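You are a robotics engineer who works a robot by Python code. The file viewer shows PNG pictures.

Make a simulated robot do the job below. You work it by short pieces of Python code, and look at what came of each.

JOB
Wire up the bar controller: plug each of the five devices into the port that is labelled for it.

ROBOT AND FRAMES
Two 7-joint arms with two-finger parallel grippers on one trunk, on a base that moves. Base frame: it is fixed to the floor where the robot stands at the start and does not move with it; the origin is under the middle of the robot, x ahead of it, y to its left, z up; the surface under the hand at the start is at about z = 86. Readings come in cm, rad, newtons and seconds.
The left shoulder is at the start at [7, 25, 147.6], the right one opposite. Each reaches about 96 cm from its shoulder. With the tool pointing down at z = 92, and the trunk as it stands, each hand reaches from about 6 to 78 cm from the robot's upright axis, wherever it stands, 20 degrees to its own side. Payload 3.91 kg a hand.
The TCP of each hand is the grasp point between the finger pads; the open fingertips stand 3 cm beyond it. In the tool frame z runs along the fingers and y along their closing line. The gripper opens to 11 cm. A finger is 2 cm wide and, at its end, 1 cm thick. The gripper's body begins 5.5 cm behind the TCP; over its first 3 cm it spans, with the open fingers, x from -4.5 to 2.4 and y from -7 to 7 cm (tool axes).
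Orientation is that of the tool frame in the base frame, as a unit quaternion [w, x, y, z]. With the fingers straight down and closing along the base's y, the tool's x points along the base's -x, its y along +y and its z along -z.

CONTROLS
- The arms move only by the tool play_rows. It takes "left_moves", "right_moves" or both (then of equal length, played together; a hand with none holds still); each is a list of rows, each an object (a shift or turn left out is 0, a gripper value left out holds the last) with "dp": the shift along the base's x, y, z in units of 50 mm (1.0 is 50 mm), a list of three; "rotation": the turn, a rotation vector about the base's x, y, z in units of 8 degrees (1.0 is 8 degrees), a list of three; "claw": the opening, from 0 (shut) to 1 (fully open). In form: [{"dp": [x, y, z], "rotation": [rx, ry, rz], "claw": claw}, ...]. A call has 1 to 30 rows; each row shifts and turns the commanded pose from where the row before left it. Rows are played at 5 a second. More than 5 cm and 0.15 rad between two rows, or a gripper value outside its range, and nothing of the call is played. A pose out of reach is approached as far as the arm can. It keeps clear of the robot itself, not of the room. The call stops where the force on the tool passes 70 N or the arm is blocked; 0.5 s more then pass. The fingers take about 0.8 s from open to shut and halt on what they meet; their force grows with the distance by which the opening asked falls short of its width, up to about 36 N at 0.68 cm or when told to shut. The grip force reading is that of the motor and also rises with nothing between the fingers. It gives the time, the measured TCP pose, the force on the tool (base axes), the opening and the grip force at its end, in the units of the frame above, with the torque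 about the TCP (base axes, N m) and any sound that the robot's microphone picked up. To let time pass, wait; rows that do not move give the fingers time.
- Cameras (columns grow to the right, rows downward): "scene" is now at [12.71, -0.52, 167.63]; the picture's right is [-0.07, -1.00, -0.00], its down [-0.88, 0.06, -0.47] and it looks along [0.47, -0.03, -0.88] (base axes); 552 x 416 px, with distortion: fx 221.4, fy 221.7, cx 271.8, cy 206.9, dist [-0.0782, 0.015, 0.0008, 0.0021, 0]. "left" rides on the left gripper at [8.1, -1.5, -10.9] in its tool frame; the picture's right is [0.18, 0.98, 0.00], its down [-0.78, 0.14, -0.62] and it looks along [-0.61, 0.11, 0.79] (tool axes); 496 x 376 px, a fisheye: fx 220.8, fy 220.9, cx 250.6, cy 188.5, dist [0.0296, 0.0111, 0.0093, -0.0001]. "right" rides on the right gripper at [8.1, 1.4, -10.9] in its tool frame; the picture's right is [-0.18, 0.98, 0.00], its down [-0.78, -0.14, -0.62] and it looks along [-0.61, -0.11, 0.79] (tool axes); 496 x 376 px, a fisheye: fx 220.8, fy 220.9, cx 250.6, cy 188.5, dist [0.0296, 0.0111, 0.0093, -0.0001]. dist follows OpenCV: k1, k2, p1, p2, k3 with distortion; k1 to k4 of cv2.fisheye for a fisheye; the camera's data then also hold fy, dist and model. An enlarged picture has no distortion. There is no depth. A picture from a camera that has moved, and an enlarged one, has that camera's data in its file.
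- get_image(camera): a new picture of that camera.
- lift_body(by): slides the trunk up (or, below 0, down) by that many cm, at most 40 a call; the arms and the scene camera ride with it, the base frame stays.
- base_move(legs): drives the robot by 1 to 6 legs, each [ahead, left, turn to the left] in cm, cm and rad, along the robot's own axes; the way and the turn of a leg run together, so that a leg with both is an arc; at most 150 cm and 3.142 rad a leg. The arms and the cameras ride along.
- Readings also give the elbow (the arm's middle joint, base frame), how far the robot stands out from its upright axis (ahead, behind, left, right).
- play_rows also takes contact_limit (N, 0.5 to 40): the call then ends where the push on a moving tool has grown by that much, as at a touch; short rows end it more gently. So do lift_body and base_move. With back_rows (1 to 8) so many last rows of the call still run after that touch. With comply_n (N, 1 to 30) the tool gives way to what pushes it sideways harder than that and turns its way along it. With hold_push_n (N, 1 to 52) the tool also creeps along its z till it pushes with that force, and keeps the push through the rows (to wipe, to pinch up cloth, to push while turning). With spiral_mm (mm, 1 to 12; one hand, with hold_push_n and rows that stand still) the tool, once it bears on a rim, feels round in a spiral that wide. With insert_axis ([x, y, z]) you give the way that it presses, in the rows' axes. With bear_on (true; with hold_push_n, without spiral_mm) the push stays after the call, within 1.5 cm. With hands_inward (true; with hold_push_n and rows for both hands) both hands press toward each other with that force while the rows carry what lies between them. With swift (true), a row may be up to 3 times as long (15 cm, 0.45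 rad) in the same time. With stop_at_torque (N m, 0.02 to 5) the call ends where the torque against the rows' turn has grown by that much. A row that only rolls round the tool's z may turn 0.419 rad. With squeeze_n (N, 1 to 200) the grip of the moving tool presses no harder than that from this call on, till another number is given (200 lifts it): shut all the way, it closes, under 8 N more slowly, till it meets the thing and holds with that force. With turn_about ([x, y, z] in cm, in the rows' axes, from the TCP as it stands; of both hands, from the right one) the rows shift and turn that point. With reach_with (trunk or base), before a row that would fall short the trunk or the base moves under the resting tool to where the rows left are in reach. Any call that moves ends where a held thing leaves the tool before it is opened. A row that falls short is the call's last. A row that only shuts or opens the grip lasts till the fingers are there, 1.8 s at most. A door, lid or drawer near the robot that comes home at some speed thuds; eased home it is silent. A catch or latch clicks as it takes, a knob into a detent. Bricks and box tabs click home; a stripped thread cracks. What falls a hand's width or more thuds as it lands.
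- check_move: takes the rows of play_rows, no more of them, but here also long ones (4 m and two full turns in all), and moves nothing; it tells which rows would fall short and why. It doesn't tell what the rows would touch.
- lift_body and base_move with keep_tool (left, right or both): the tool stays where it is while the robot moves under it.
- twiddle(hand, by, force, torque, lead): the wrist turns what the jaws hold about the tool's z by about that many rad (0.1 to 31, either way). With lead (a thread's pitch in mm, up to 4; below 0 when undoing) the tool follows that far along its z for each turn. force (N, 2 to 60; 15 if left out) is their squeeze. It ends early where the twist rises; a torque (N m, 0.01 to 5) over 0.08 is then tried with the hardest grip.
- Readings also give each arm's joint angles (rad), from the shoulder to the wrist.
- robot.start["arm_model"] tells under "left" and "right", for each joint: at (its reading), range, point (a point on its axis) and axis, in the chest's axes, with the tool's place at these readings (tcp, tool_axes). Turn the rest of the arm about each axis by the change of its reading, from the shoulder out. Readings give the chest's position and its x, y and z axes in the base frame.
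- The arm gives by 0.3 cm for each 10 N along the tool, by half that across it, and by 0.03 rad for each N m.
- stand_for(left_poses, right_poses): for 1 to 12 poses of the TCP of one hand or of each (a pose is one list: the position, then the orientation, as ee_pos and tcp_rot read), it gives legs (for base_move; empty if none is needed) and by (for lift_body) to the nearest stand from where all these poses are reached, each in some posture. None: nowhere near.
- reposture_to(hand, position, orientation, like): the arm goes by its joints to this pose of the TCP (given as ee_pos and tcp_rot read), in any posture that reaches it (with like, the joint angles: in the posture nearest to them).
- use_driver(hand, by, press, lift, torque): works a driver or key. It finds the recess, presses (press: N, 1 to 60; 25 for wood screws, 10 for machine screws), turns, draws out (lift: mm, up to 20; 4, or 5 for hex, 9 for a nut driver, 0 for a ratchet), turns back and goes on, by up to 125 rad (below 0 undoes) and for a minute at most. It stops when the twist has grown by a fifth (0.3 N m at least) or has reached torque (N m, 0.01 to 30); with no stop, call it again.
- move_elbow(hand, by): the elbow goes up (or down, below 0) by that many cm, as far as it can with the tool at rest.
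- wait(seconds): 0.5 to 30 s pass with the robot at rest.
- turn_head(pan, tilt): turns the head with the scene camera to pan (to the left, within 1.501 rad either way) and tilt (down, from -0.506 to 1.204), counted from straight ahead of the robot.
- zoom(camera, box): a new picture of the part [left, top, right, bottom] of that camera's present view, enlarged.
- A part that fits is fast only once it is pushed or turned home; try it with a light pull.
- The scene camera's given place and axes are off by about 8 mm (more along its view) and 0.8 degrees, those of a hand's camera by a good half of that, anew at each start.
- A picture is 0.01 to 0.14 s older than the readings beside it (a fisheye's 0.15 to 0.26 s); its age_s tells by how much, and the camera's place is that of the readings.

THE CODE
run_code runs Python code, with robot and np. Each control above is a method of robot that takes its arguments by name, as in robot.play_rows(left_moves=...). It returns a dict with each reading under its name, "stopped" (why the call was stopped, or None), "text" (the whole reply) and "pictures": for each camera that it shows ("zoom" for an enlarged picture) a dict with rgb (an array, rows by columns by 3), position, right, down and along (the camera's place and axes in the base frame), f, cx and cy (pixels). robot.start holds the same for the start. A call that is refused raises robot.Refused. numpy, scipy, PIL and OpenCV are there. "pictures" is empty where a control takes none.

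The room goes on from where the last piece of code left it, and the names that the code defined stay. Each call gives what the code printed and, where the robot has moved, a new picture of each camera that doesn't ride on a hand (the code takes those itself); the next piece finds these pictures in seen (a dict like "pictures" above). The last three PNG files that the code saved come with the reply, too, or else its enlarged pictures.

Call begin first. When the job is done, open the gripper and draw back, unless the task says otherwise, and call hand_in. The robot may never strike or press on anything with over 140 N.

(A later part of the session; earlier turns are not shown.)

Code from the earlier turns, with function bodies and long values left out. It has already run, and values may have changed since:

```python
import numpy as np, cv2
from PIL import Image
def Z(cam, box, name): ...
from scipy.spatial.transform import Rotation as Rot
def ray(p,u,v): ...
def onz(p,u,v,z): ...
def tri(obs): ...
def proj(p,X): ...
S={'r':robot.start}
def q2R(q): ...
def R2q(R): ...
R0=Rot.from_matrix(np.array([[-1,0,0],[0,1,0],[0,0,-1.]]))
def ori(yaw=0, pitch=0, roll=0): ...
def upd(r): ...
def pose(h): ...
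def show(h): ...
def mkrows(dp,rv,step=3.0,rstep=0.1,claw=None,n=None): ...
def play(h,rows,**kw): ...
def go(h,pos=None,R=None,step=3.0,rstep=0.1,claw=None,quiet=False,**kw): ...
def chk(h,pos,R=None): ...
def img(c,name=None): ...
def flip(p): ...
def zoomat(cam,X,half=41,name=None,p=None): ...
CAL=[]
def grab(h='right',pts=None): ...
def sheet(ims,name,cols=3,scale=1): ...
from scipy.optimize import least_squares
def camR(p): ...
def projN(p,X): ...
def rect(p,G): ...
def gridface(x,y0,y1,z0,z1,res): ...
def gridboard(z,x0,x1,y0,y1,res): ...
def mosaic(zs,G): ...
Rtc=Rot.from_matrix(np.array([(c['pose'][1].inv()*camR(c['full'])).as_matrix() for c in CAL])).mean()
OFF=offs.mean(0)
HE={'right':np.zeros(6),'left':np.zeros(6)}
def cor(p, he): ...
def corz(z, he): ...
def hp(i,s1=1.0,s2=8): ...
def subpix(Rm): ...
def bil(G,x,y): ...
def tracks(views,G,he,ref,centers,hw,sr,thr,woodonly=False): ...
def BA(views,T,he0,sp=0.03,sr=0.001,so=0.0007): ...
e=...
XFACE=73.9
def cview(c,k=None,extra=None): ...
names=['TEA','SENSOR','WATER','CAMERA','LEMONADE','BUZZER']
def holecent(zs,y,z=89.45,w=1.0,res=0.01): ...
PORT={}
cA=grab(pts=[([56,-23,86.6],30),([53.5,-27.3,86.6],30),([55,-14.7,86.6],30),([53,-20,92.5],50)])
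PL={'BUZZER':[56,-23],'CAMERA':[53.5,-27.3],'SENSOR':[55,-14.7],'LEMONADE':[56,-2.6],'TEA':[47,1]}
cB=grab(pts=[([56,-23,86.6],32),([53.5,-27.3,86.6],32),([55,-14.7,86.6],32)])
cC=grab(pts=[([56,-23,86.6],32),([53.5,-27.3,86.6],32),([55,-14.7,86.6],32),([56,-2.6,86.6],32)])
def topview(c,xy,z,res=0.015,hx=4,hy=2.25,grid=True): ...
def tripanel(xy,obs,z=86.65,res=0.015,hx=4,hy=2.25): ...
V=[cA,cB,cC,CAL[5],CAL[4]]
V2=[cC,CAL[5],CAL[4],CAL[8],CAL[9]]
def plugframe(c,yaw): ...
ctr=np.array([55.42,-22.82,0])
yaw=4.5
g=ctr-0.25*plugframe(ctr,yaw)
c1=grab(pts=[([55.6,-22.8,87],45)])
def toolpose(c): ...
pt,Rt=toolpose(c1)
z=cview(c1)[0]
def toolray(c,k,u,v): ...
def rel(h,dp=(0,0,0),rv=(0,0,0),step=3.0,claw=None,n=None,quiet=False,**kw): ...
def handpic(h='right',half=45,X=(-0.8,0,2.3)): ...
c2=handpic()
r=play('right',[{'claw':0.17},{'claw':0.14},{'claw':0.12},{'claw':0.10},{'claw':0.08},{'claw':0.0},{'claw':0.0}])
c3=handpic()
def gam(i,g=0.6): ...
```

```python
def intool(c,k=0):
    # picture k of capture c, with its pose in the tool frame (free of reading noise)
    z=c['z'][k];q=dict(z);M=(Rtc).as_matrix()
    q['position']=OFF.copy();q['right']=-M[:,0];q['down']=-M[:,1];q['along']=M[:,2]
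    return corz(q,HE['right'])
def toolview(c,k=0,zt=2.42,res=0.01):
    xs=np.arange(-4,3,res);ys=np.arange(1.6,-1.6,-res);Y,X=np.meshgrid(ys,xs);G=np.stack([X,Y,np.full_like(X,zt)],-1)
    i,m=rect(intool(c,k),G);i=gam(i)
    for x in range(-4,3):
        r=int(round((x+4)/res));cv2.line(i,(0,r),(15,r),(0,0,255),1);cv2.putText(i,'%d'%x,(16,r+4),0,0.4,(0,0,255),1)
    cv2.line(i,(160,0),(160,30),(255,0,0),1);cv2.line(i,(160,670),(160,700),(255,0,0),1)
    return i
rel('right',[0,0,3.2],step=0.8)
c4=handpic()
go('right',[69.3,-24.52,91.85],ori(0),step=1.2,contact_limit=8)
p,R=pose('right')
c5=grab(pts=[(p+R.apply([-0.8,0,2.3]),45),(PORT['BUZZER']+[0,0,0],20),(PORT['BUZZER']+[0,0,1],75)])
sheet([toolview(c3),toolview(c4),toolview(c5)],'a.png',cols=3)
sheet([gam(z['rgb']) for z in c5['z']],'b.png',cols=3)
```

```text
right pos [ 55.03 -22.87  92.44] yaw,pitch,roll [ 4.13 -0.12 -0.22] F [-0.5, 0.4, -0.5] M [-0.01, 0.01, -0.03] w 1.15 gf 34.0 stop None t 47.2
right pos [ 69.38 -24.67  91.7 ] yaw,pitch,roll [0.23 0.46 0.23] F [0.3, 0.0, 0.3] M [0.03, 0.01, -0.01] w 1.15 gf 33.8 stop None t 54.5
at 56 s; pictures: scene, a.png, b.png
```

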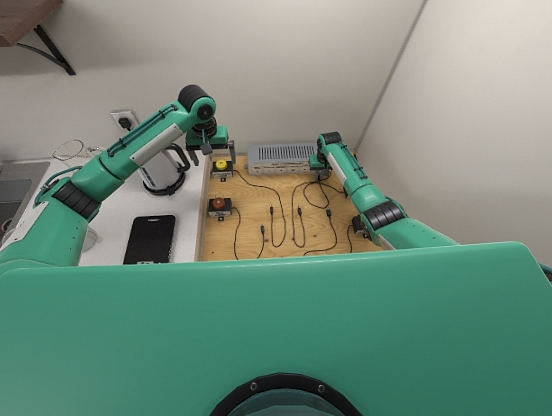

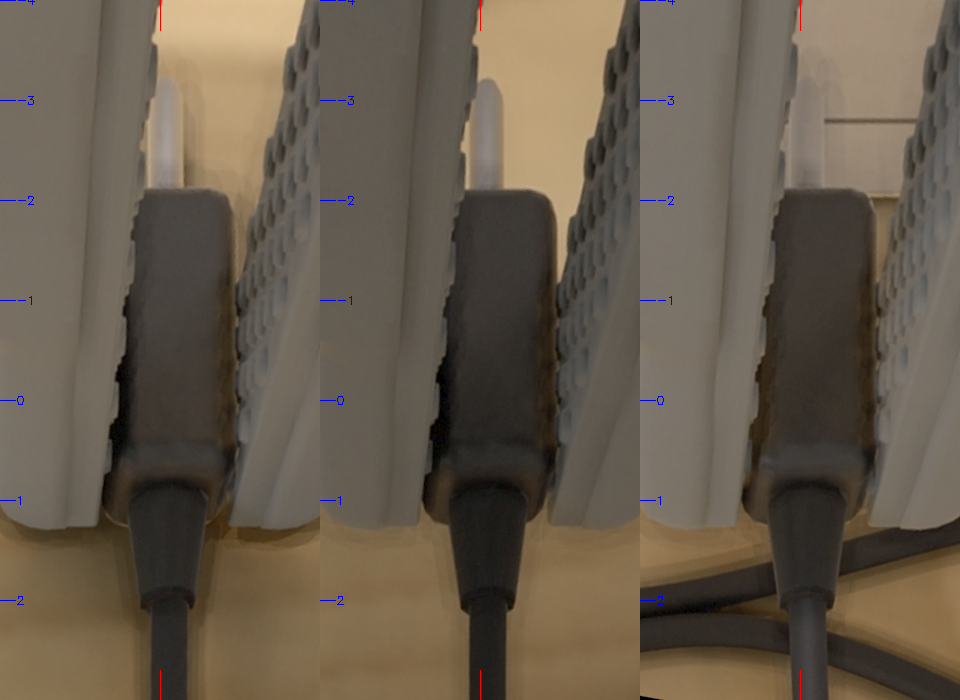

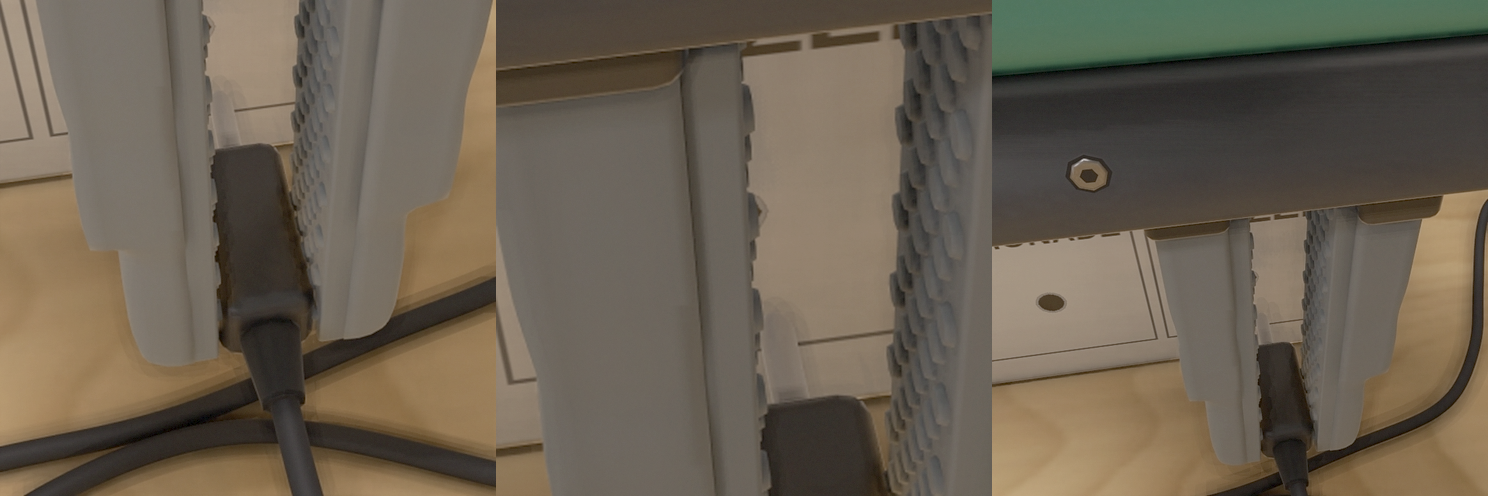

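```python
print(S['r']['right_elbow'],S['r']['stands out'],S['r']['right_joint angles'])
RES=0.02
GR=gridface(XFACE,-29,7,85.5,95.5,RES)
st=[];
for k,c in enumerate(CAL[:9]):
    i,m=mosaic(cview(c,extra=e[k]),GR);g=np.log(cv2.cvtColor(i,cv2.COLOR_RGB2GRAY).astype(np.float32)+8)
    ok=m&(i[...,0].astype(int)-i[...,2]>14)
    ok=cv2.morphologyEx(ok.astype(np.uint8),cv2.MORPH_CLOSE,np.ones((45,45),np.uint8));ok=cv2.erode(cv2.morphologyEx(ok,cv2.MORPH_OPEN,np.ones((45,45),np.uint8)),np.ones((15,15),np.uint8))>0
    g=g-np.median(g[ok]);g[~(ok&m)]=np.nan;st.append(g)
REF=np.nan_to_num(np.nanmedian(np.array(st),0)).astype(np.float32)
Image.fromarray(np.clip(200*np.exp(REF),0,255).astype(np.uint8)).save('a.png')
REFH=cv2.GaussianBlur(REF,(0,0),1.5)-cv2.GaussianBlur(REF,(0,0),8)
def facepix(y,z): return (7-y)/RES,(95.5-z)/RES
FEAT=[]
for n in names:
    y=PORT[n][1];FEAT.append((y,89.41,30))
for j in range(7):
    y=2.545+2.707-5.413*j;FEAT.append((y,87.35,26));FEAT.append((y,92.6,26))
for n in names:
    for dy in (-1.2,0,1.2): FEAT.append((PORT[n][1]+dy,91.7,24))
def localize(c,verbose=True):
    h=c['h'];ex=np.zeros(6)
    for it in range(2):
        zs=cview(c,extra=ex);obs=[]
        for (y,zz,hw) in FEAT:
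            sr=18 if it==0 else 8
            cx,cy=[int(round(a)) for a in facepix(y,zz)];b=hw+sr+16
            if cx-b<0 or cx+b>=REF.shape[1] or cy-b<0: continue
            G=GR[cy-b:cy+b+1,cx-b:cx+b+1];t=REFH[cy-hw:cy+hw+1,cx-hw:cx+hw+1];best=None
            for z in zs:
                i,m=rect(z,G)
                if not m.all(): continue
                H=hp(i,1.5,8)[16:-16,16:-16];mm=subpix(cv2.matchTemplate(H,t,cv2.TM_CCOEFF_NORMED))
                if mm is not None and mm[2]>0.8 and (best is None or mm[2]>best[2]): best=mm
            if best is None: continue
            X=bil(G,best[0]+16+hw,best[1]+16+hw);f=cor(c['full'],HE[h]+ex);d=camR(f).inv().apply(X-f['position'])
            obs.append((GR[cy,cx],d/np.linalg.norm(d)))
        if not obs: print('no features');return ex
        Xs=np.array([o[0] for o in obs]);D=np.array([o[1] for o in obs])
        def res(x):
            f=cor(c['full'],HE[h]+x);v=camR(f).inv().apply(Xs-f['position']);v/=np.linalg.norm(v,axis=1)[:,None]
            return np.concatenate([((v-D)/0.0007).ravel(),x[:3]/0.002,x[3:]/0.08])
        s=least_squares(res,ex,loss='soft_l1',f_scale=2,x_scale='jac');ex=s.x
    if verbose: print('feat',len(obs),'rms',np.sqrt(np.mean(s.fun[:-6]**2)).round(2),'corr',np.degrees(ex[:3]),ex[3:])
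    return ex
def locpose(c,verbose=True):
    ex=localize(c,verbose);c['ex']=ex
    f=cor(c['full'],HE['right']+ex)
    Rc_t=Rtc*Rot.from_rotvec(HE['right'][:3]);pc_t=OFF+Rtc.apply(HE['right'][3:])
    Rt=camR(f)*Rc_t.inv();return f['position']-Rt.apply(pc_t),Rt
def facegrab(y):
    p,R=pose('right')
    return grab(pts=[(p+R.apply([-0.8,0,2.3]),45),(np.array([XFACE,y,89.4]),20),(np.array([XFACE,y+5.5,89.4]),48),(np.array([XFACE,y-5.5,89.4]),48),(np.array([XFACE,y+12,89.4]),48),(np.array([XFACE,y-12,89.4]),48)])
def report(c,tip,n):
    pt,Rt=locpose(c);T=pt+Rt.apply(tip);ee=(Rt*R0.inv()).as_euler('ZYX',degrees=True)
    print('tcp',pt,'ypr',np.array([ee[0],-ee[1],ee[2]]),'tip',T,'port-tip',np.round(PORT[n]-T,3).tolist());return PORT[n]-T
c6=facegrab(-24.5)
TIP=np.array([-3.15,-0.06,2.42])
d=report(c6,TIP,'BUZZER');d=report(c5,TIP,'BUZZER')
sheet([gam(z['rgb']) for z in c6['z']],'b.png',cols=3)
```

```text
[32.96, -30.82, 117.82] [73.9, 29.0, 52.6, 38.2] [0.667, 0.168, -0.417, 0.845, 0.384, -1.428, 0.187]
code17:11: RuntimeWarning: All-NaN slice encountered
  REF=np.nan_to_num(np.nanmedian(np.array(st),0)).astype(np.float32)
feat 7 rms 0.44 corr [-0.09  0.01 -0.07] [0.04 0.04 0.  ]
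tcp [ 69.46 -24.65  91.66] ypr [0.3  0.38 0.22] tip [ 72.62 -24.68  89.26] port-tip [1.276, 0.16, 0.175]
feat 2 rms 0.23 corr [-0.03  0.03  0.02] [0.04 0.06 0.01]
tcp [ 69.47 -24.64  91.65] ypr [0.25 0.34 0.3 ] tip [ 72.64 -24.67  89.25] port-tip [1.265, 0.153, 0.178]
at 57 s; pictures: scene, a.png, b.png
```

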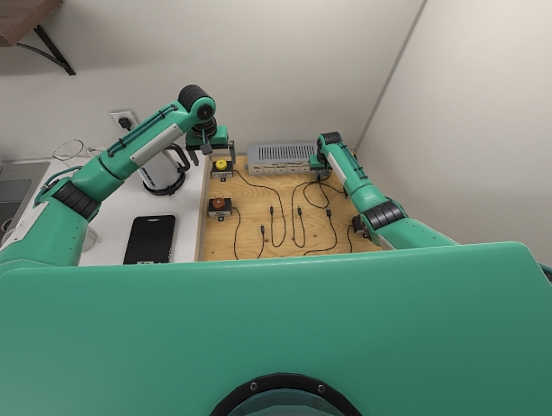

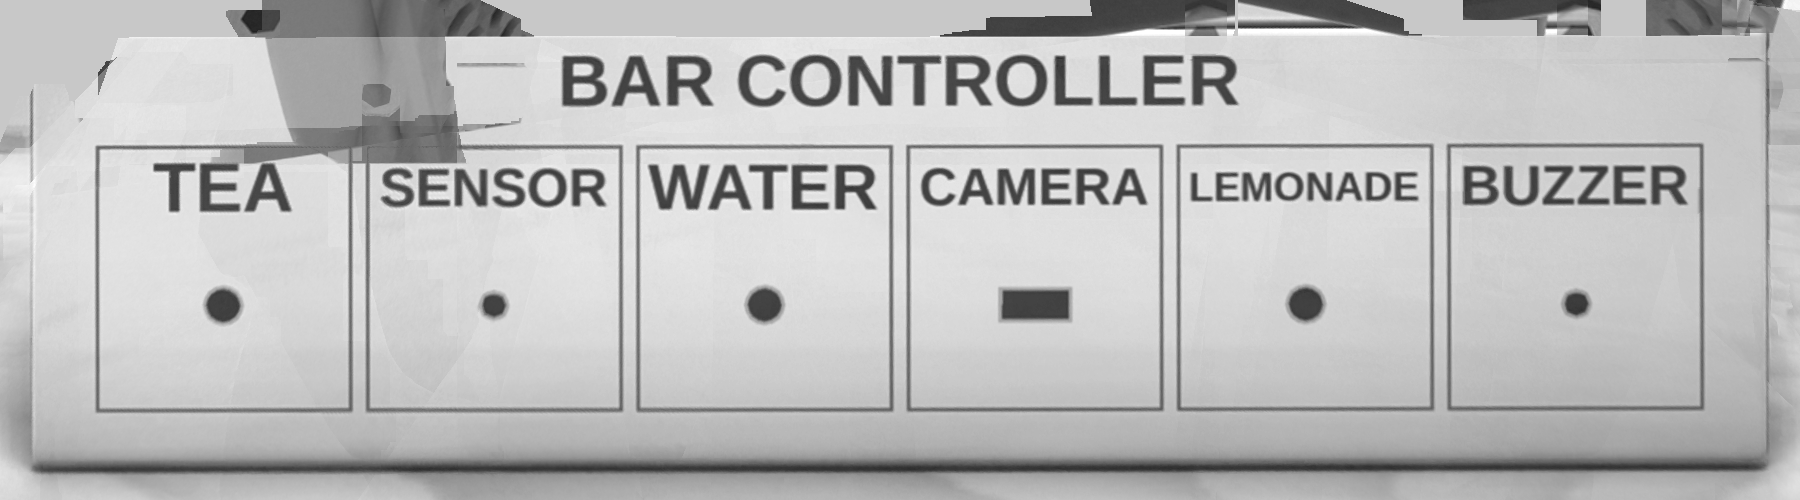

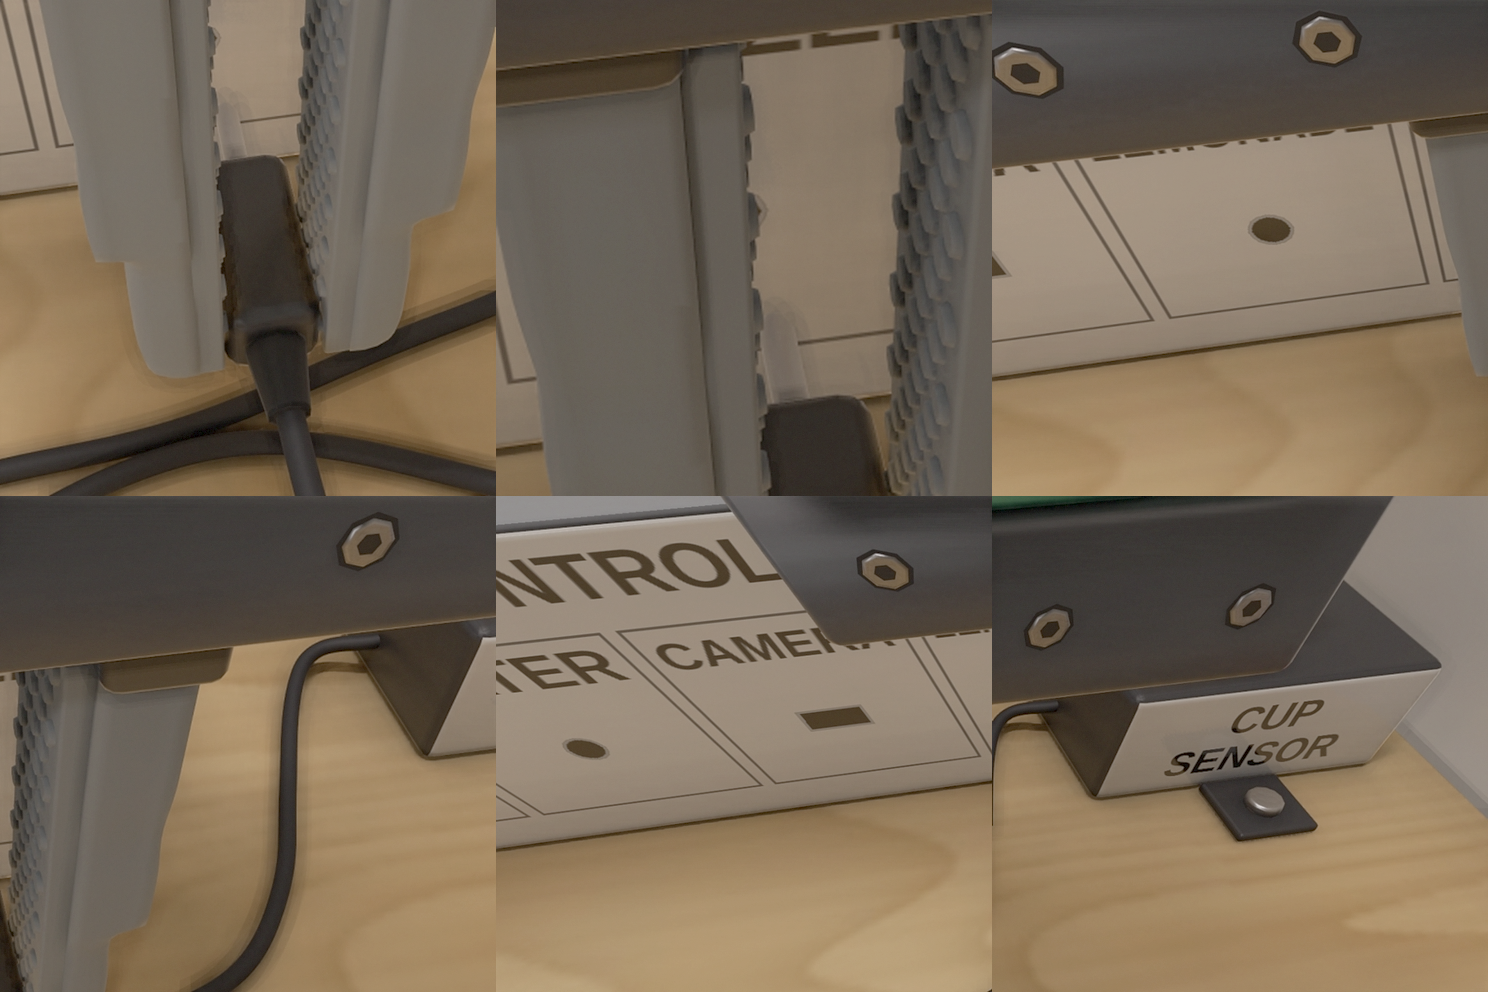

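```python
def align(n,tip,gap,yawoff=0.0,c=None):
    if c is None: c=facegrab(PORT[n][1])
    pt,Rt=locpose(c,False);Rg=ori(yawoff)
    target=PORT[n]-[gap,0,0]-Rg.apply(tip)
    rel('right',target-pt,np.degrees((Rg*Rt.inv()).as_rotvec()),step=0.35,contact_limit=4,quiet=True)
    c=facegrab(PORT[n][1]);d=report(c,tip,n);show('right');return c,d
c7,d=align('BUZZER',TIP,0.25,0,c6)
sheet([gam(z['rgb']) for z in c7['z'][:2]],'b.png',cols=2)
```

```text
feat 11 rms 0.45 corr [-0.07 -0.08 -0.07] [-0.06 -0.05  0.04]
tcp [ 70.36 -24.33  91.91] ypr [ 0.21 -0.16  0.15] tip [ 73.51 -24.37  89.48] port-tip [0.395, -0.148, -0.052]
right pos [ 70.38 -24.27  91.91] yaw,pitch,roll [ 0.23 -0.23  0.23] F [0.1, 0.4, -0.7] M [0.01, -0.03, -0.02] w 1.15 gf 33.5 stop None t 59.5
at 60 s; pictures: scene, b.png
```

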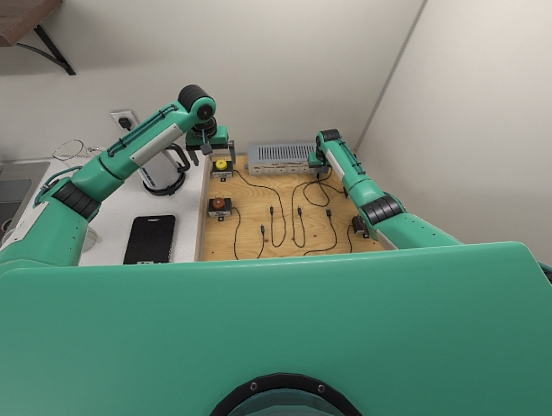

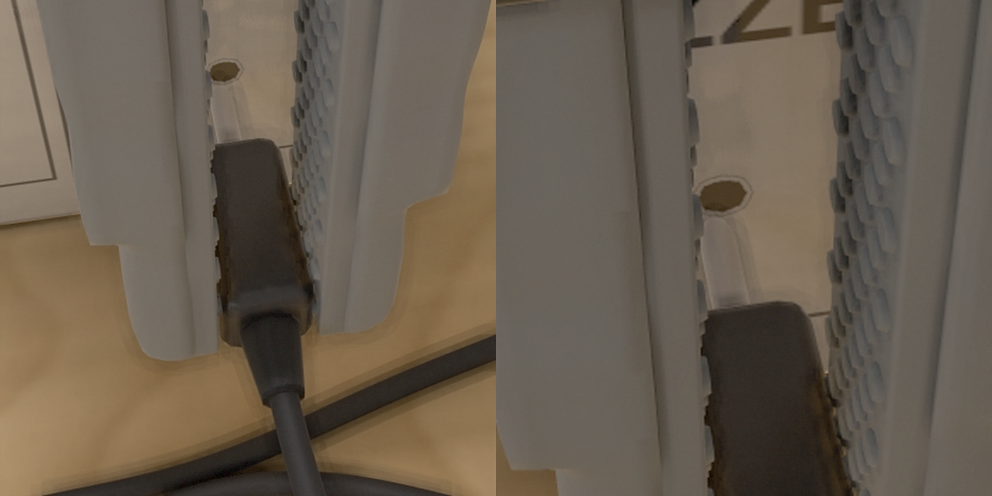

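```python
def trim(n,tip,gap,d,iters=4,tol=0.035):
    c=None
    for k in range(iters):
        m=d-[gap,0,0]
        if np.abs(m[1:]).max()<tol and abs(m[0])<0.12: break
        rel('right',m,step=0.35,contact_limit=4,quiet=True)
        c=facegrab(PORT[n][1]);d=report(c,tip,n)
    show('right');return c,d
c8,d=trim('BUZZER',TIP,0.15,d)
sheet([gam(z['rgb']) for z in c8['z'][:2]],'b.png',cols=2)
```

```text
feat 11 rms 0.45 corr [-0.08 -0.01 -0.  ] [ 0.    0.02 -0.07]
tcp [ 70.6  -24.51  91.85] ypr [ 0.2  -0.17  0.23] tip [ 73.75 -24.55  89.42] port-tip [0.152, 0.032, 0.014]
right pos [ 70.57 -24.52  91.99] yaw,pitch,roll [ 0.23 -0.23  0.23] F [-0.2, 0.3, -0.6] M [0.03, 0.0, 0.02] w 1.15 gf 33.4 stop None t 61.0
at 61 s; pictures: scene, b.png
```

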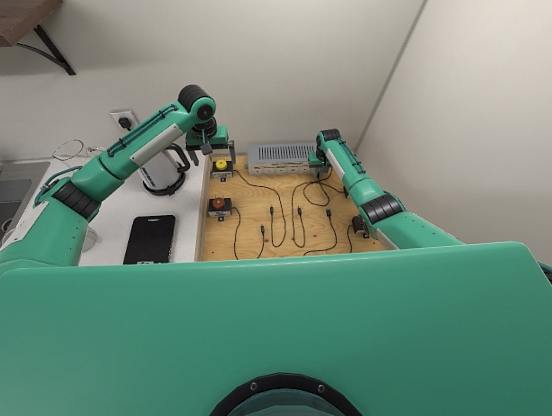

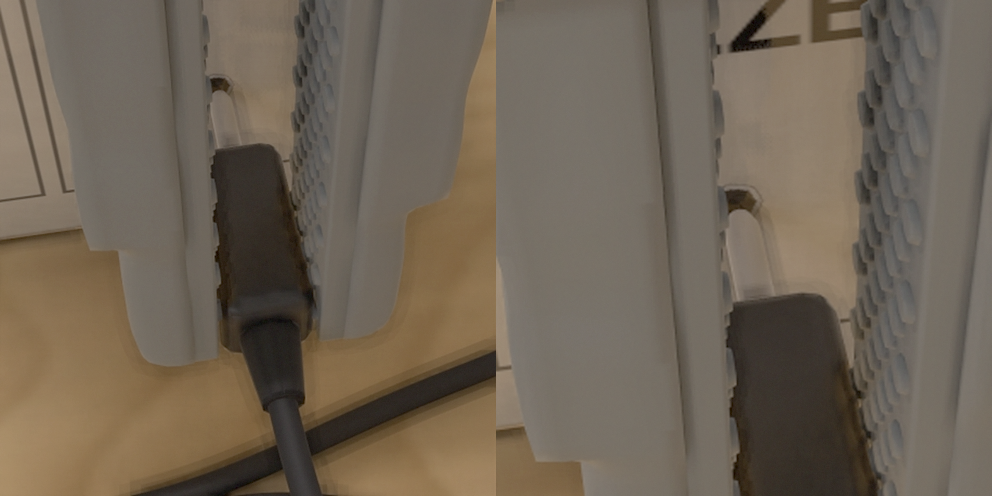

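```python
def meanF(h='right'):
    r=upd(robot.wait(seconds=0.6));return np.array(r[h+'_ft_force']),np.array(r[h+'_moment'])
def extra(r):
    return [l for l in r['text'].split('\n') if not any(l.startswith(k) for k in ('t:','left_','right_','trunk','robot x','stands','chest','head','right joints','left joints'))]
def push(total,step=0.2,fmax=10):
    s=0
    while s<total-1e-6:
        st=min(step,total-s)
        r=rel('right',[st,0,0],n=2,quiet=True);s+=st
        F,M=meanF();print(round(s,2),S['r']['right_ee_pos'],F,M,extra(r))
        if np.linalg.norm(F)>fmax or r['stopped']: break
rel('right',[0,0.02,0],quiet=True)
push(1.0,0.2,8)
c9=facegrab(-24.5);d=report(c9,TIP,'BUZZER')
sheet([gam(z['rgb']) for z in c9['z'][:2]],'b.png',cols=2)
```

```text
0.2 [70.83, -24.36, 91.97] [ 0.1  0.3 -0.6] [ 0.05 -0.02  0.02] []
0.4 [71.05, -24.41, 91.96] [-2.6 -0.5  0.4] [-0.03  0.02 -0.05] []
0.6 [71.14, -24.39, 91.88] [-3.6 -0.5  2.2] [-0.01  0.02  0.01] []
0.8 [71.46, -24.43, 91.93] [-1.8 -1.1  2.5] [0.   0.08 0.  ] []
1.0 [71.41, -24.43, 91.91] [-5.2 -0.3  1.3] [0.01 0.06 0.04] []
feat 11 rms 0.48 corr [-0.02 -0.06  0.02] [-0.02 -0.11  0.01]
tcp [ 71.52 -24.46  91.89] ypr [ 0.29 -0.35  0.18] tip [ 74.66 -24.49  89.45] port-tip [-0.76, -0.027, -0.015]
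at 69 s; pictures: scene, b.png
```

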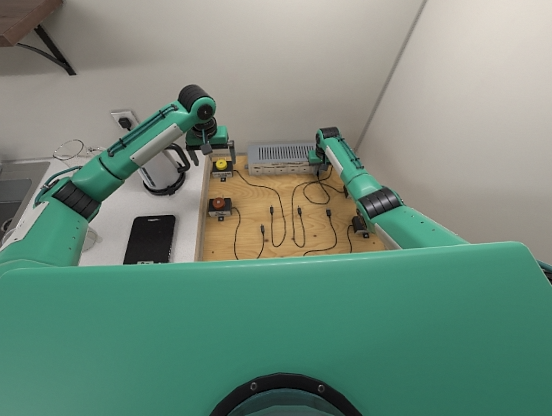

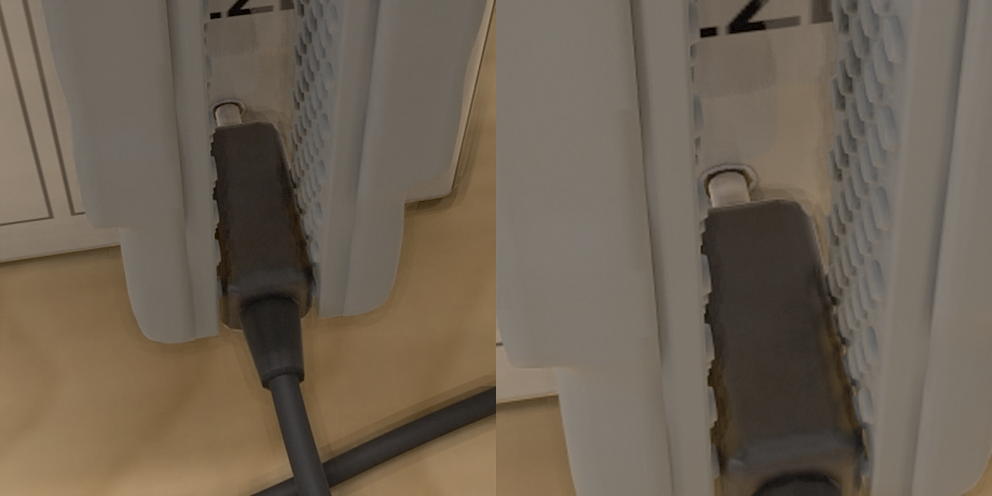

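```python
push(1.1,0.15,20)
c9=facegrab(-24.5);d=report(c9,TIP,'BUZZER')
sheet([gam(z['rgb']) for z in c9['z'][:2]],'b.png',cols=2)
sheet([toolview(c5),toolview(c9)],'a.png',cols=2)
```

```text
0.15 [71.62, -24.51, 91.98] [-6.4  0.9  2.1] [0.04 0.12 0.03] []
0.3 [71.59, -24.55, 91.95] [-8.8  0.4  3. ] [0.02 0.12 0.01] []
0.45 [71.81, -24.5, 92.07] [-11.6   0.    1.9] [0.   0.19 0.  ] []
0.6 [72.1, -24.43, 91.96] [-7.3  0.3  3.1] [0.02 0.13 0.02] ['heard: snap']
0.75 [72.21, -24.46, 92.05] [-11.2  -1.1   3.4] [ 0.03  0.19 -0.01] []
0.9 [72.21, -24.46, 92.06] [-13.7   0.1   3.2] [0.02 0.16 0.02] []
1.05 [72.22, -24.46, 92.06] [-17.7   0.3   6. ] [-0.01  0.22  0.01] []
1.1 [72.22, -24.46, 92.06] [-18.4  -0.1   4.9] [ 0.02  0.2  -0.05] []
feat 11 rms 0.47 corr [-0.01 -0.02  0.01] [-0.07 -0.07 -0.05]
tcp [ 72.17 -24.45  91.92] ypr [ 0.13 -0.91  0.12] tip [ 75.28 -24.5   89.45] port-tip [-1.38, -0.023, -0.014]
at 79 s; pictures: scene, b.png, a.png
```

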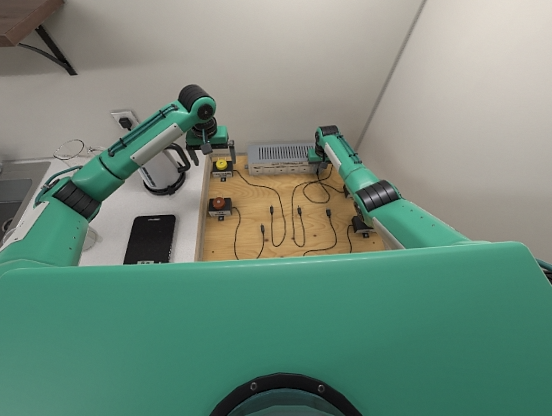

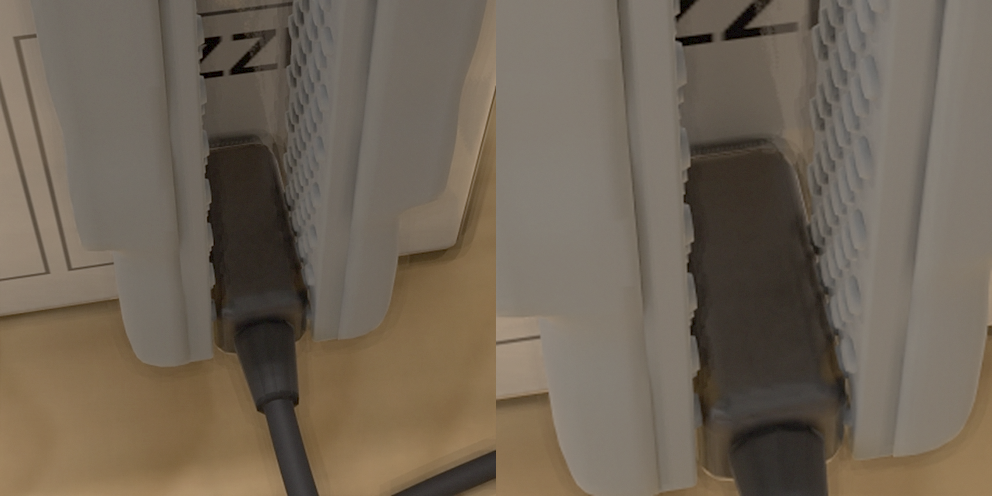

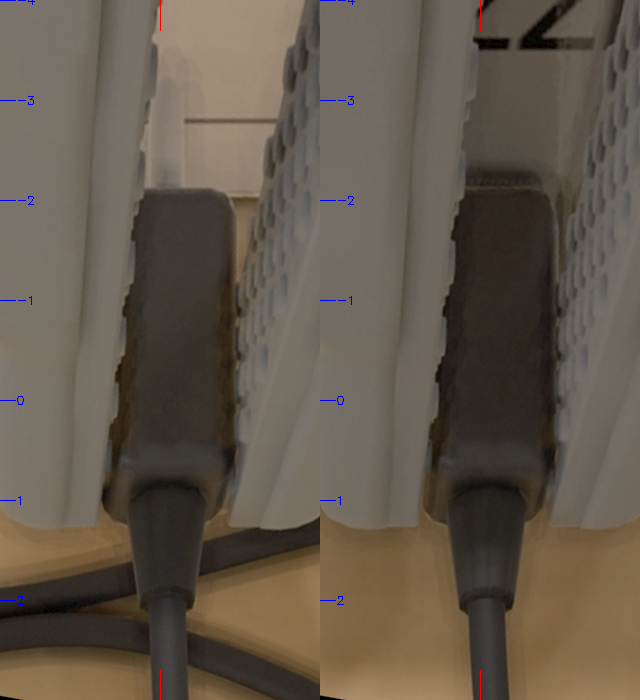

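```python
def ease(target=1.5,maxback=1.2):
    s=0
    F,M=meanF()
    while s<maxback and F[0]<target:
        st=float(np.clip((target+0.5-F[0])*0.02,0.05,0.25));rel('right',[-st,0,0],n=2,quiet=True);s+=st
        F,M=meanF();print(round(s,2),S['r']['right_ee_pos'],F,M,extra(S['r']))
ease()
c10=facegrab(-24.5);d=report(c10,TIP,'BUZZER')
```

```text
0.25 [72.22, -24.46, 92.05] [-13.1   1.2   3.6] [ 0.03  0.19 -0.01] []
0.5 [72.21, -24.46, 92.05] [-7.7 -0.1  2.1] [-0.02  0.16 -0.03] []
0.69 [72.19, -24.46, 92.03] [-2.7 -0.4  2.2] [-0.01  0.07  0.01] []
0.79 [72.17, -24.45, 92.02] [ 2.9 -0.3  2.2] [-0.02 -0.05 -0.04] []
feat 11 rms 0.47 corr [-0.07 -0.03 -0.02] [-0.05  0.04 -0.01]
tcp [ 72.12 -24.44  91.87] ypr [0.12 0.17 0.11] tip [ 75.28 -24.49  89.46] port-tip [-1.375, -0.027, -0.025]
at 86 s; pictures: scene, 288_zoom.png, 289_zoom.png, 290_zoom.png
```

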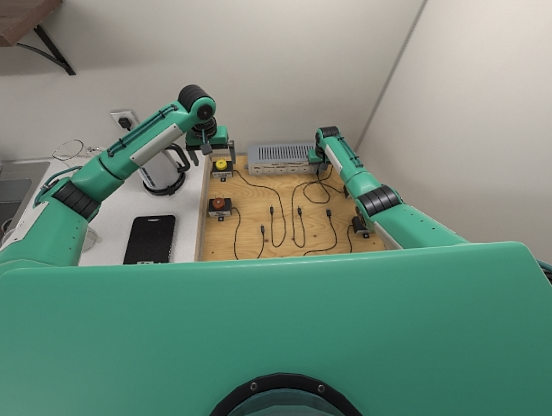

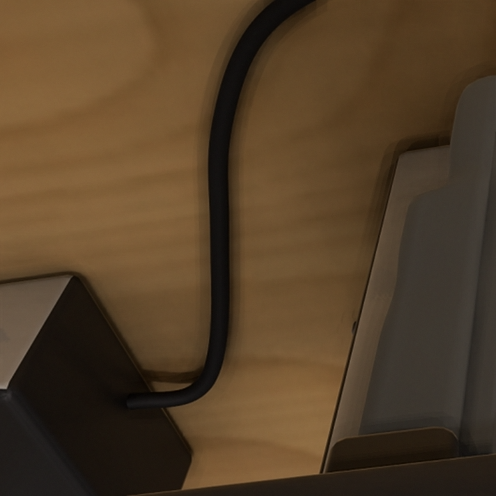

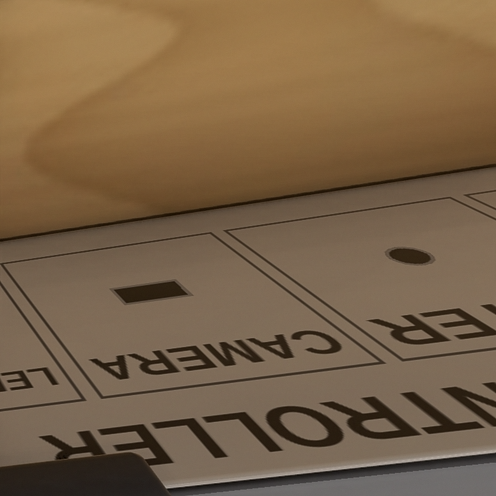

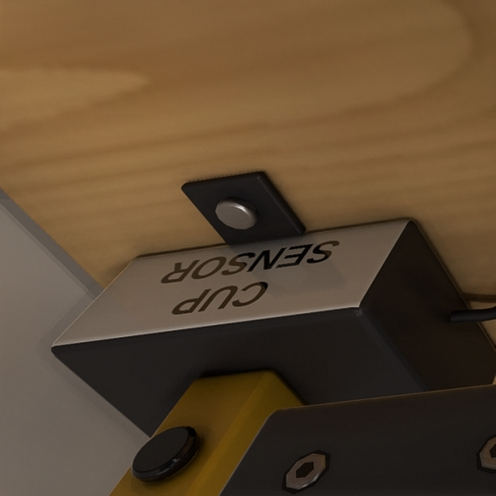

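```python
def release():
    rel('right',[0.05,0,0],n=1,quiet=True)
    play('right',[{'claw':0.13},{'claw':0.18},{'claw':0.24},{'claw':0.24}]);show('right')
    rel('right',[-0.5,0,3.2],step=0.8,contact_limit=5)
release()
go('right',[62,-15.5,95.5],ori(0),step=2)
cD=grab(pts=[([72.5,-24.5,89.4],32),([55,-14.7,86.6],32),([56,-2.6,86.6],32),([53.5,-27.3,86.6],32)])
sheet([gam(z['rgb']) for z in cD['z'][:1]]+[gam(flip(cD['full'])['rgb']),topview(cD,PL['SENSOR'],86.75)],'a.png',cols=3)
Z('scene',[195,130,395,280],'b.png')
for y in (2.5,-2.9,-13.7,-19.1): print(y,chk('right',[73.2,y,91.85],R0))
print(robot.stand_for(right_poses=[[73.5,2.5,91.85]+R2q(R0),[46,1,89.1]+R2q(R0),[52,-27,89.1]+R2q(R0),[54,-3,95]+R2q(R0)])['text'])
```

```text
right pos [ 71.99 -24.5   91.88] yaw,pitch,roll [ 0.11 -0.11  0.11] F [0.7, -0.1, -0.3] M [0.0, 0.0, -0.01] w 2.7 gf 0.0 stop None t 87.5
right pos [ 71.6  -24.47  95.13] yaw,pitch,roll [ 0.11 -0.11  0.11] F [-0.1, 0.0, -0.4] M [-0.01, -0.01, 0.01] w 2.7 gf 0.0 stop None t 89.3
right pos [ 61.99 -15.61  95.39] yaw,pitch,roll [ 0.11 -0.11  0.11] F [-0.3, 0.1, 0.8] M [0.01, -0.04, 0.03] w 2.7 gf 0.1 stop None t 91.8
2.5 right hand would fall short: row 7, 8 (row 7: joint 4 at its end (1 is at the shoulder); short by 1.6 cm and 0.0 rad; the last pose is in reach with the trunk moved by -10.0 cm; with reach_with the robot looks for a place from which the rows are in reach)
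-2.9 right hand would fall short: row 6 (row 6: the arm is stretched; short by 2.0 cm and 0.0 rad; the last pose is in reach with the trunk moved by -5.0 cm; with reach_with the robot looks for a place from which the rows are in reach)
-13.7 every row is in reach
-19.1 every row is in reach
legs: [[0.0, 0.0, 0.524]]
by: -20.0
at 93 s; pictures: scene, a.png, b.png
```

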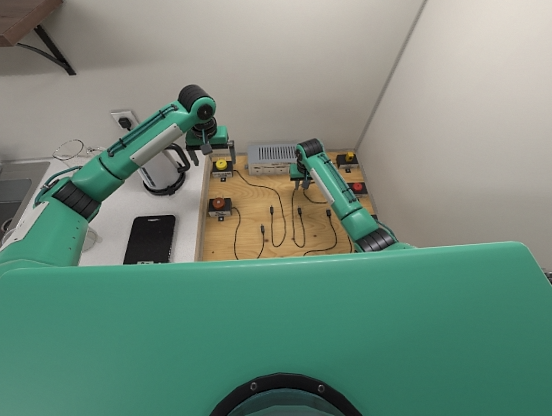

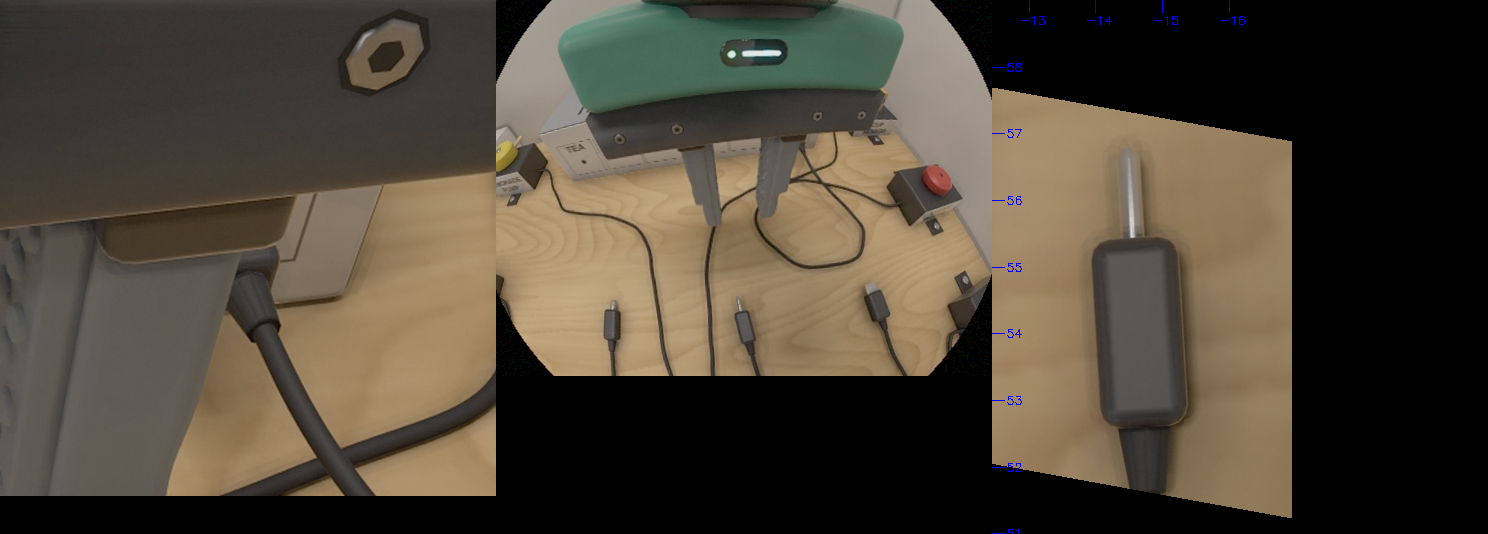

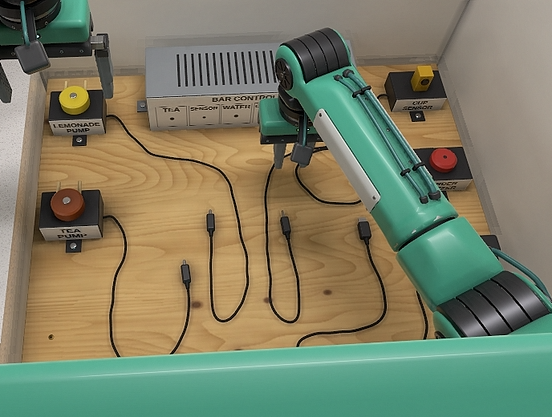

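```python
print(chk('left',[48,24,124],ori(0,30,0)))
r=go('left',[48,24,124],ori(0,30,0),contact_limit=10);print(r['left_elbow'],r['left_joint angles'])
go('right',[58,-14.7,94],ori(0),step=2)
r=upd(robot.lift_body(by=-10,keep_tool='right'));print(r['text'])
for y in (2.5,-2.9): print(y,chk('right',[73.2,y,91.85],R0))
print(chk('right',[53.8,-14.7,89.1],ori(3)))
print(chk('right',[46,1,89.1],ori(3)))
```

```text
every row is in reach
left pos [ 47.95  24.   124.18] yaw,pitch,roll [ 0.   29.66  0.  ] F [0.4, 0.6, 0.3] M [-0.01, 0.01, 0.01] w 10.99 gf 0.2 stop None t 100.5
[24.79, 57.27, 132.42] [0.813, 0.986, -0.958, 2.4, 0.77, -1.628, 1.169]
right pos [ 57.91 -14.83  93.87] yaw,pitch,roll [-0.46 -0.    0.11] F [-0.1, -0.3, -0.6] M [-0.01, 0.02, 0.0] w 2.7 gf 0.1 stop None t 101.4
t: 103.5
left_ee_pos: [47.96, 24.05, 114.17]
left_tcp_rot: [0.257, 0.0, 0.966, 0.0]
left_ft_force: [-0.7, -0.1, 1.3]
left_moment: [-0.01, 0.03, -0.01]
left_gripper_width: 10.99
left_grip_force: 0.0
left_joint angles: [0.827, 0.991, -0.97, 2.398, 0.775, -1.623, 1.175]
left_elbow: [24.86, 57.5, 122.69]
right_ee_pos: [58.16, -14.77, 93.92]
right_tcp_rot: [0.0, 0.004, 1.0, 0.001]
right_ft_force: [-0.3, -0.1, 0.3]
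right_moment: [-0.01, 0.02, 0.0]
right_gripper_width: 2.7
right_grip_force: 0.1
right_joint angles: [0.447, 0.161, -0.452, 1.576, 0.344, -1.906, 0.483]
right_elbow: [26.02, -30.39, 102.81]
trunk travel left (down, up): [-81.2, 12.8]
robot x, y, heading: [-0.24, 0.06, 0.004]
stands out: [63.4, 29.0, 65.6, 37.8]
chest position: [0.43, 0.19, 137.67]
chest axes: [[1.0, 0.0, -0.0033], [0.0, 1.0, -0.0009], [0.0033, 0.0009, 1.0]]
head pan, tilt: [-0.066, 1.077]
2.5 every row is in reach
-2.9 every row is in reach
every row is in reach
every row is in reach
at 104 s; pictures: scene
```

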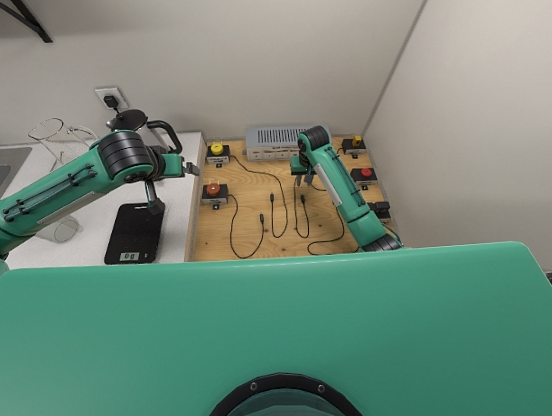

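```python
def hover(ctr,yaw,claw=0.22):
    g=np.array([ctr[0],ctr[1],0])-0.35*plugframe(None,yaw)
    go('right',[g[0],g[1],92.5],ori(yaw),step=1.5,claw=claw,contact_limit=8,quiet=True)
    go('right',[g[0],g[1],90.9],ori(yaw),step=0.8,contact_limit=5)
    p,R=pose('right');c=grab(pts=[(np.array([ctr[0],ctr[1],86.9]),45)])
    zt=(toolpose(c)[0][2]+pose('right')[0][2])/2-86.75
    return c,toolview(c,0,zt)
h1,tv=hover([54.05,-14.67],3.2)
sheet([gam(h1['z'][0]['rgb']),tv],'a.png',cols=2)
```

```text
right pos [ 53.76 -14.71  90.86] yaw,pitch,roll [ 3.32  0.11 -0.  ] F [0.0, -0.2, 0.5] M [0.0, -0.02, -0.01] w 2.38 gf 0.1 stop None t 107.3
at 108 s; pictures: scene, a.png
```

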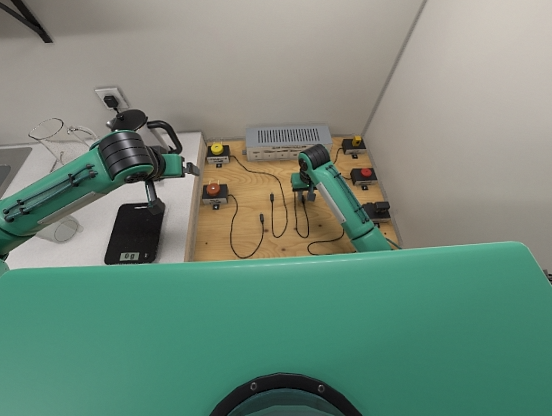

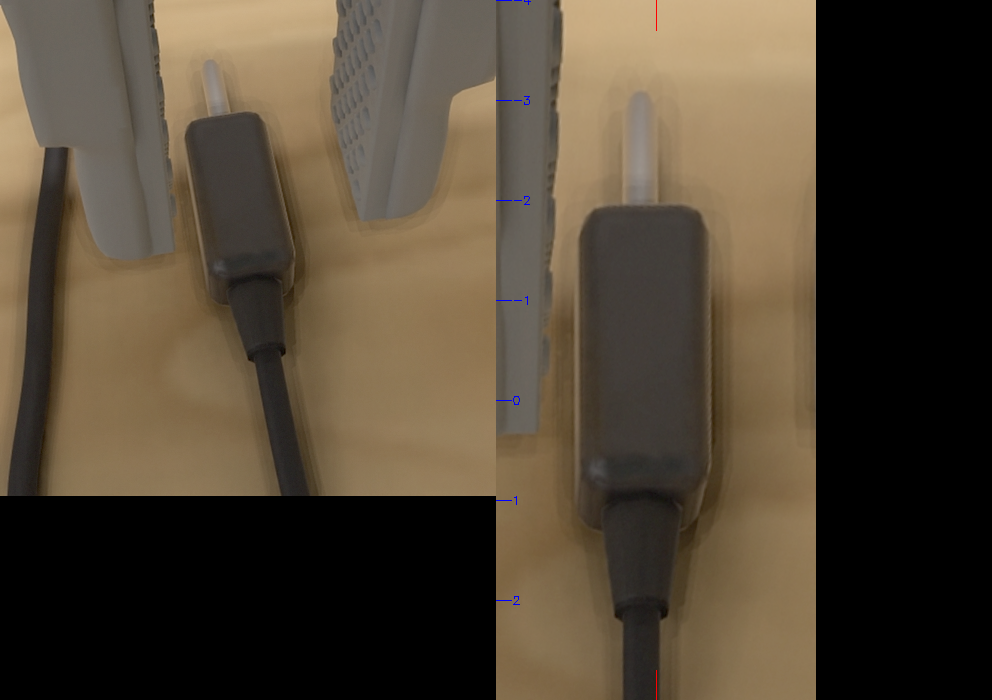

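```python
def pick(dx,dy):
    rel('right',[dx,dy,-1.3],step=0.7,contact_limit=5,quiet=True)
    r=rel('right',[0,0,-1.1],step=0.1,contact_limit=3)
    z=pose('right')[0][2]
    if not r['stopped'] or z>89.25: print('unexpected',z);return None
    rel('right',[0,0,0.15],quiet=True)
    a=handpic()
    w=S['r']['right_gripper_width']/11
    play('right',[{'claw':float(max(0,w-0.03*k))} for k in range(1,6)]+[{'claw':0.0},{'claw':0.0}]);show('right')
    b=handpic();print(toolpose(a)[0],toolpose(b)[0])
    rel('right',[0,0,3.0],step=0.8)
    c=handpic()
    sheet([toolview(a),toolview(b),toolview(c),toolview(c4)],'a.png',cols=4)
    return a,b,c
pk=pick(-0.1,0.2)
```

```text
right pos [ 53.72 -14.66  89.04] yaw,pitch,roll [ 3.32  0.11 -0.  ] F [0.2, 0.4, 0.0] M [0.01, -0.03, 0.03] w 2.38 gf 0.2 stop stopped in row 8 (right hand): the force on the tool changed by as much as was asked; the commanded pose now lies on the row's line, as far along as the tool got t 111.6
right pos [ 53.71 -14.6   89.25] yaw,pitch,roll [ 3.32 -0.23  0.01] F [1.1, 0.3, 2.2] M [-0.01, 0.01, 0.02] w 1.22 gf 24.5 stop None t 114.8
[ 53.61 -14.63  89.11] [ 53.64 -14.55  89.1 ]
right pos [ 53.75 -14.57  92.23] yaw,pitch,roll [ 3.21 -0.11  0.  ] F [-0.2, -0.6, 0.3] M [-0.02, 0.0, 0.0] w 1.22 gf 24.8 stop None t 117.0
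at 118 s; pictures: scene, a.png
```

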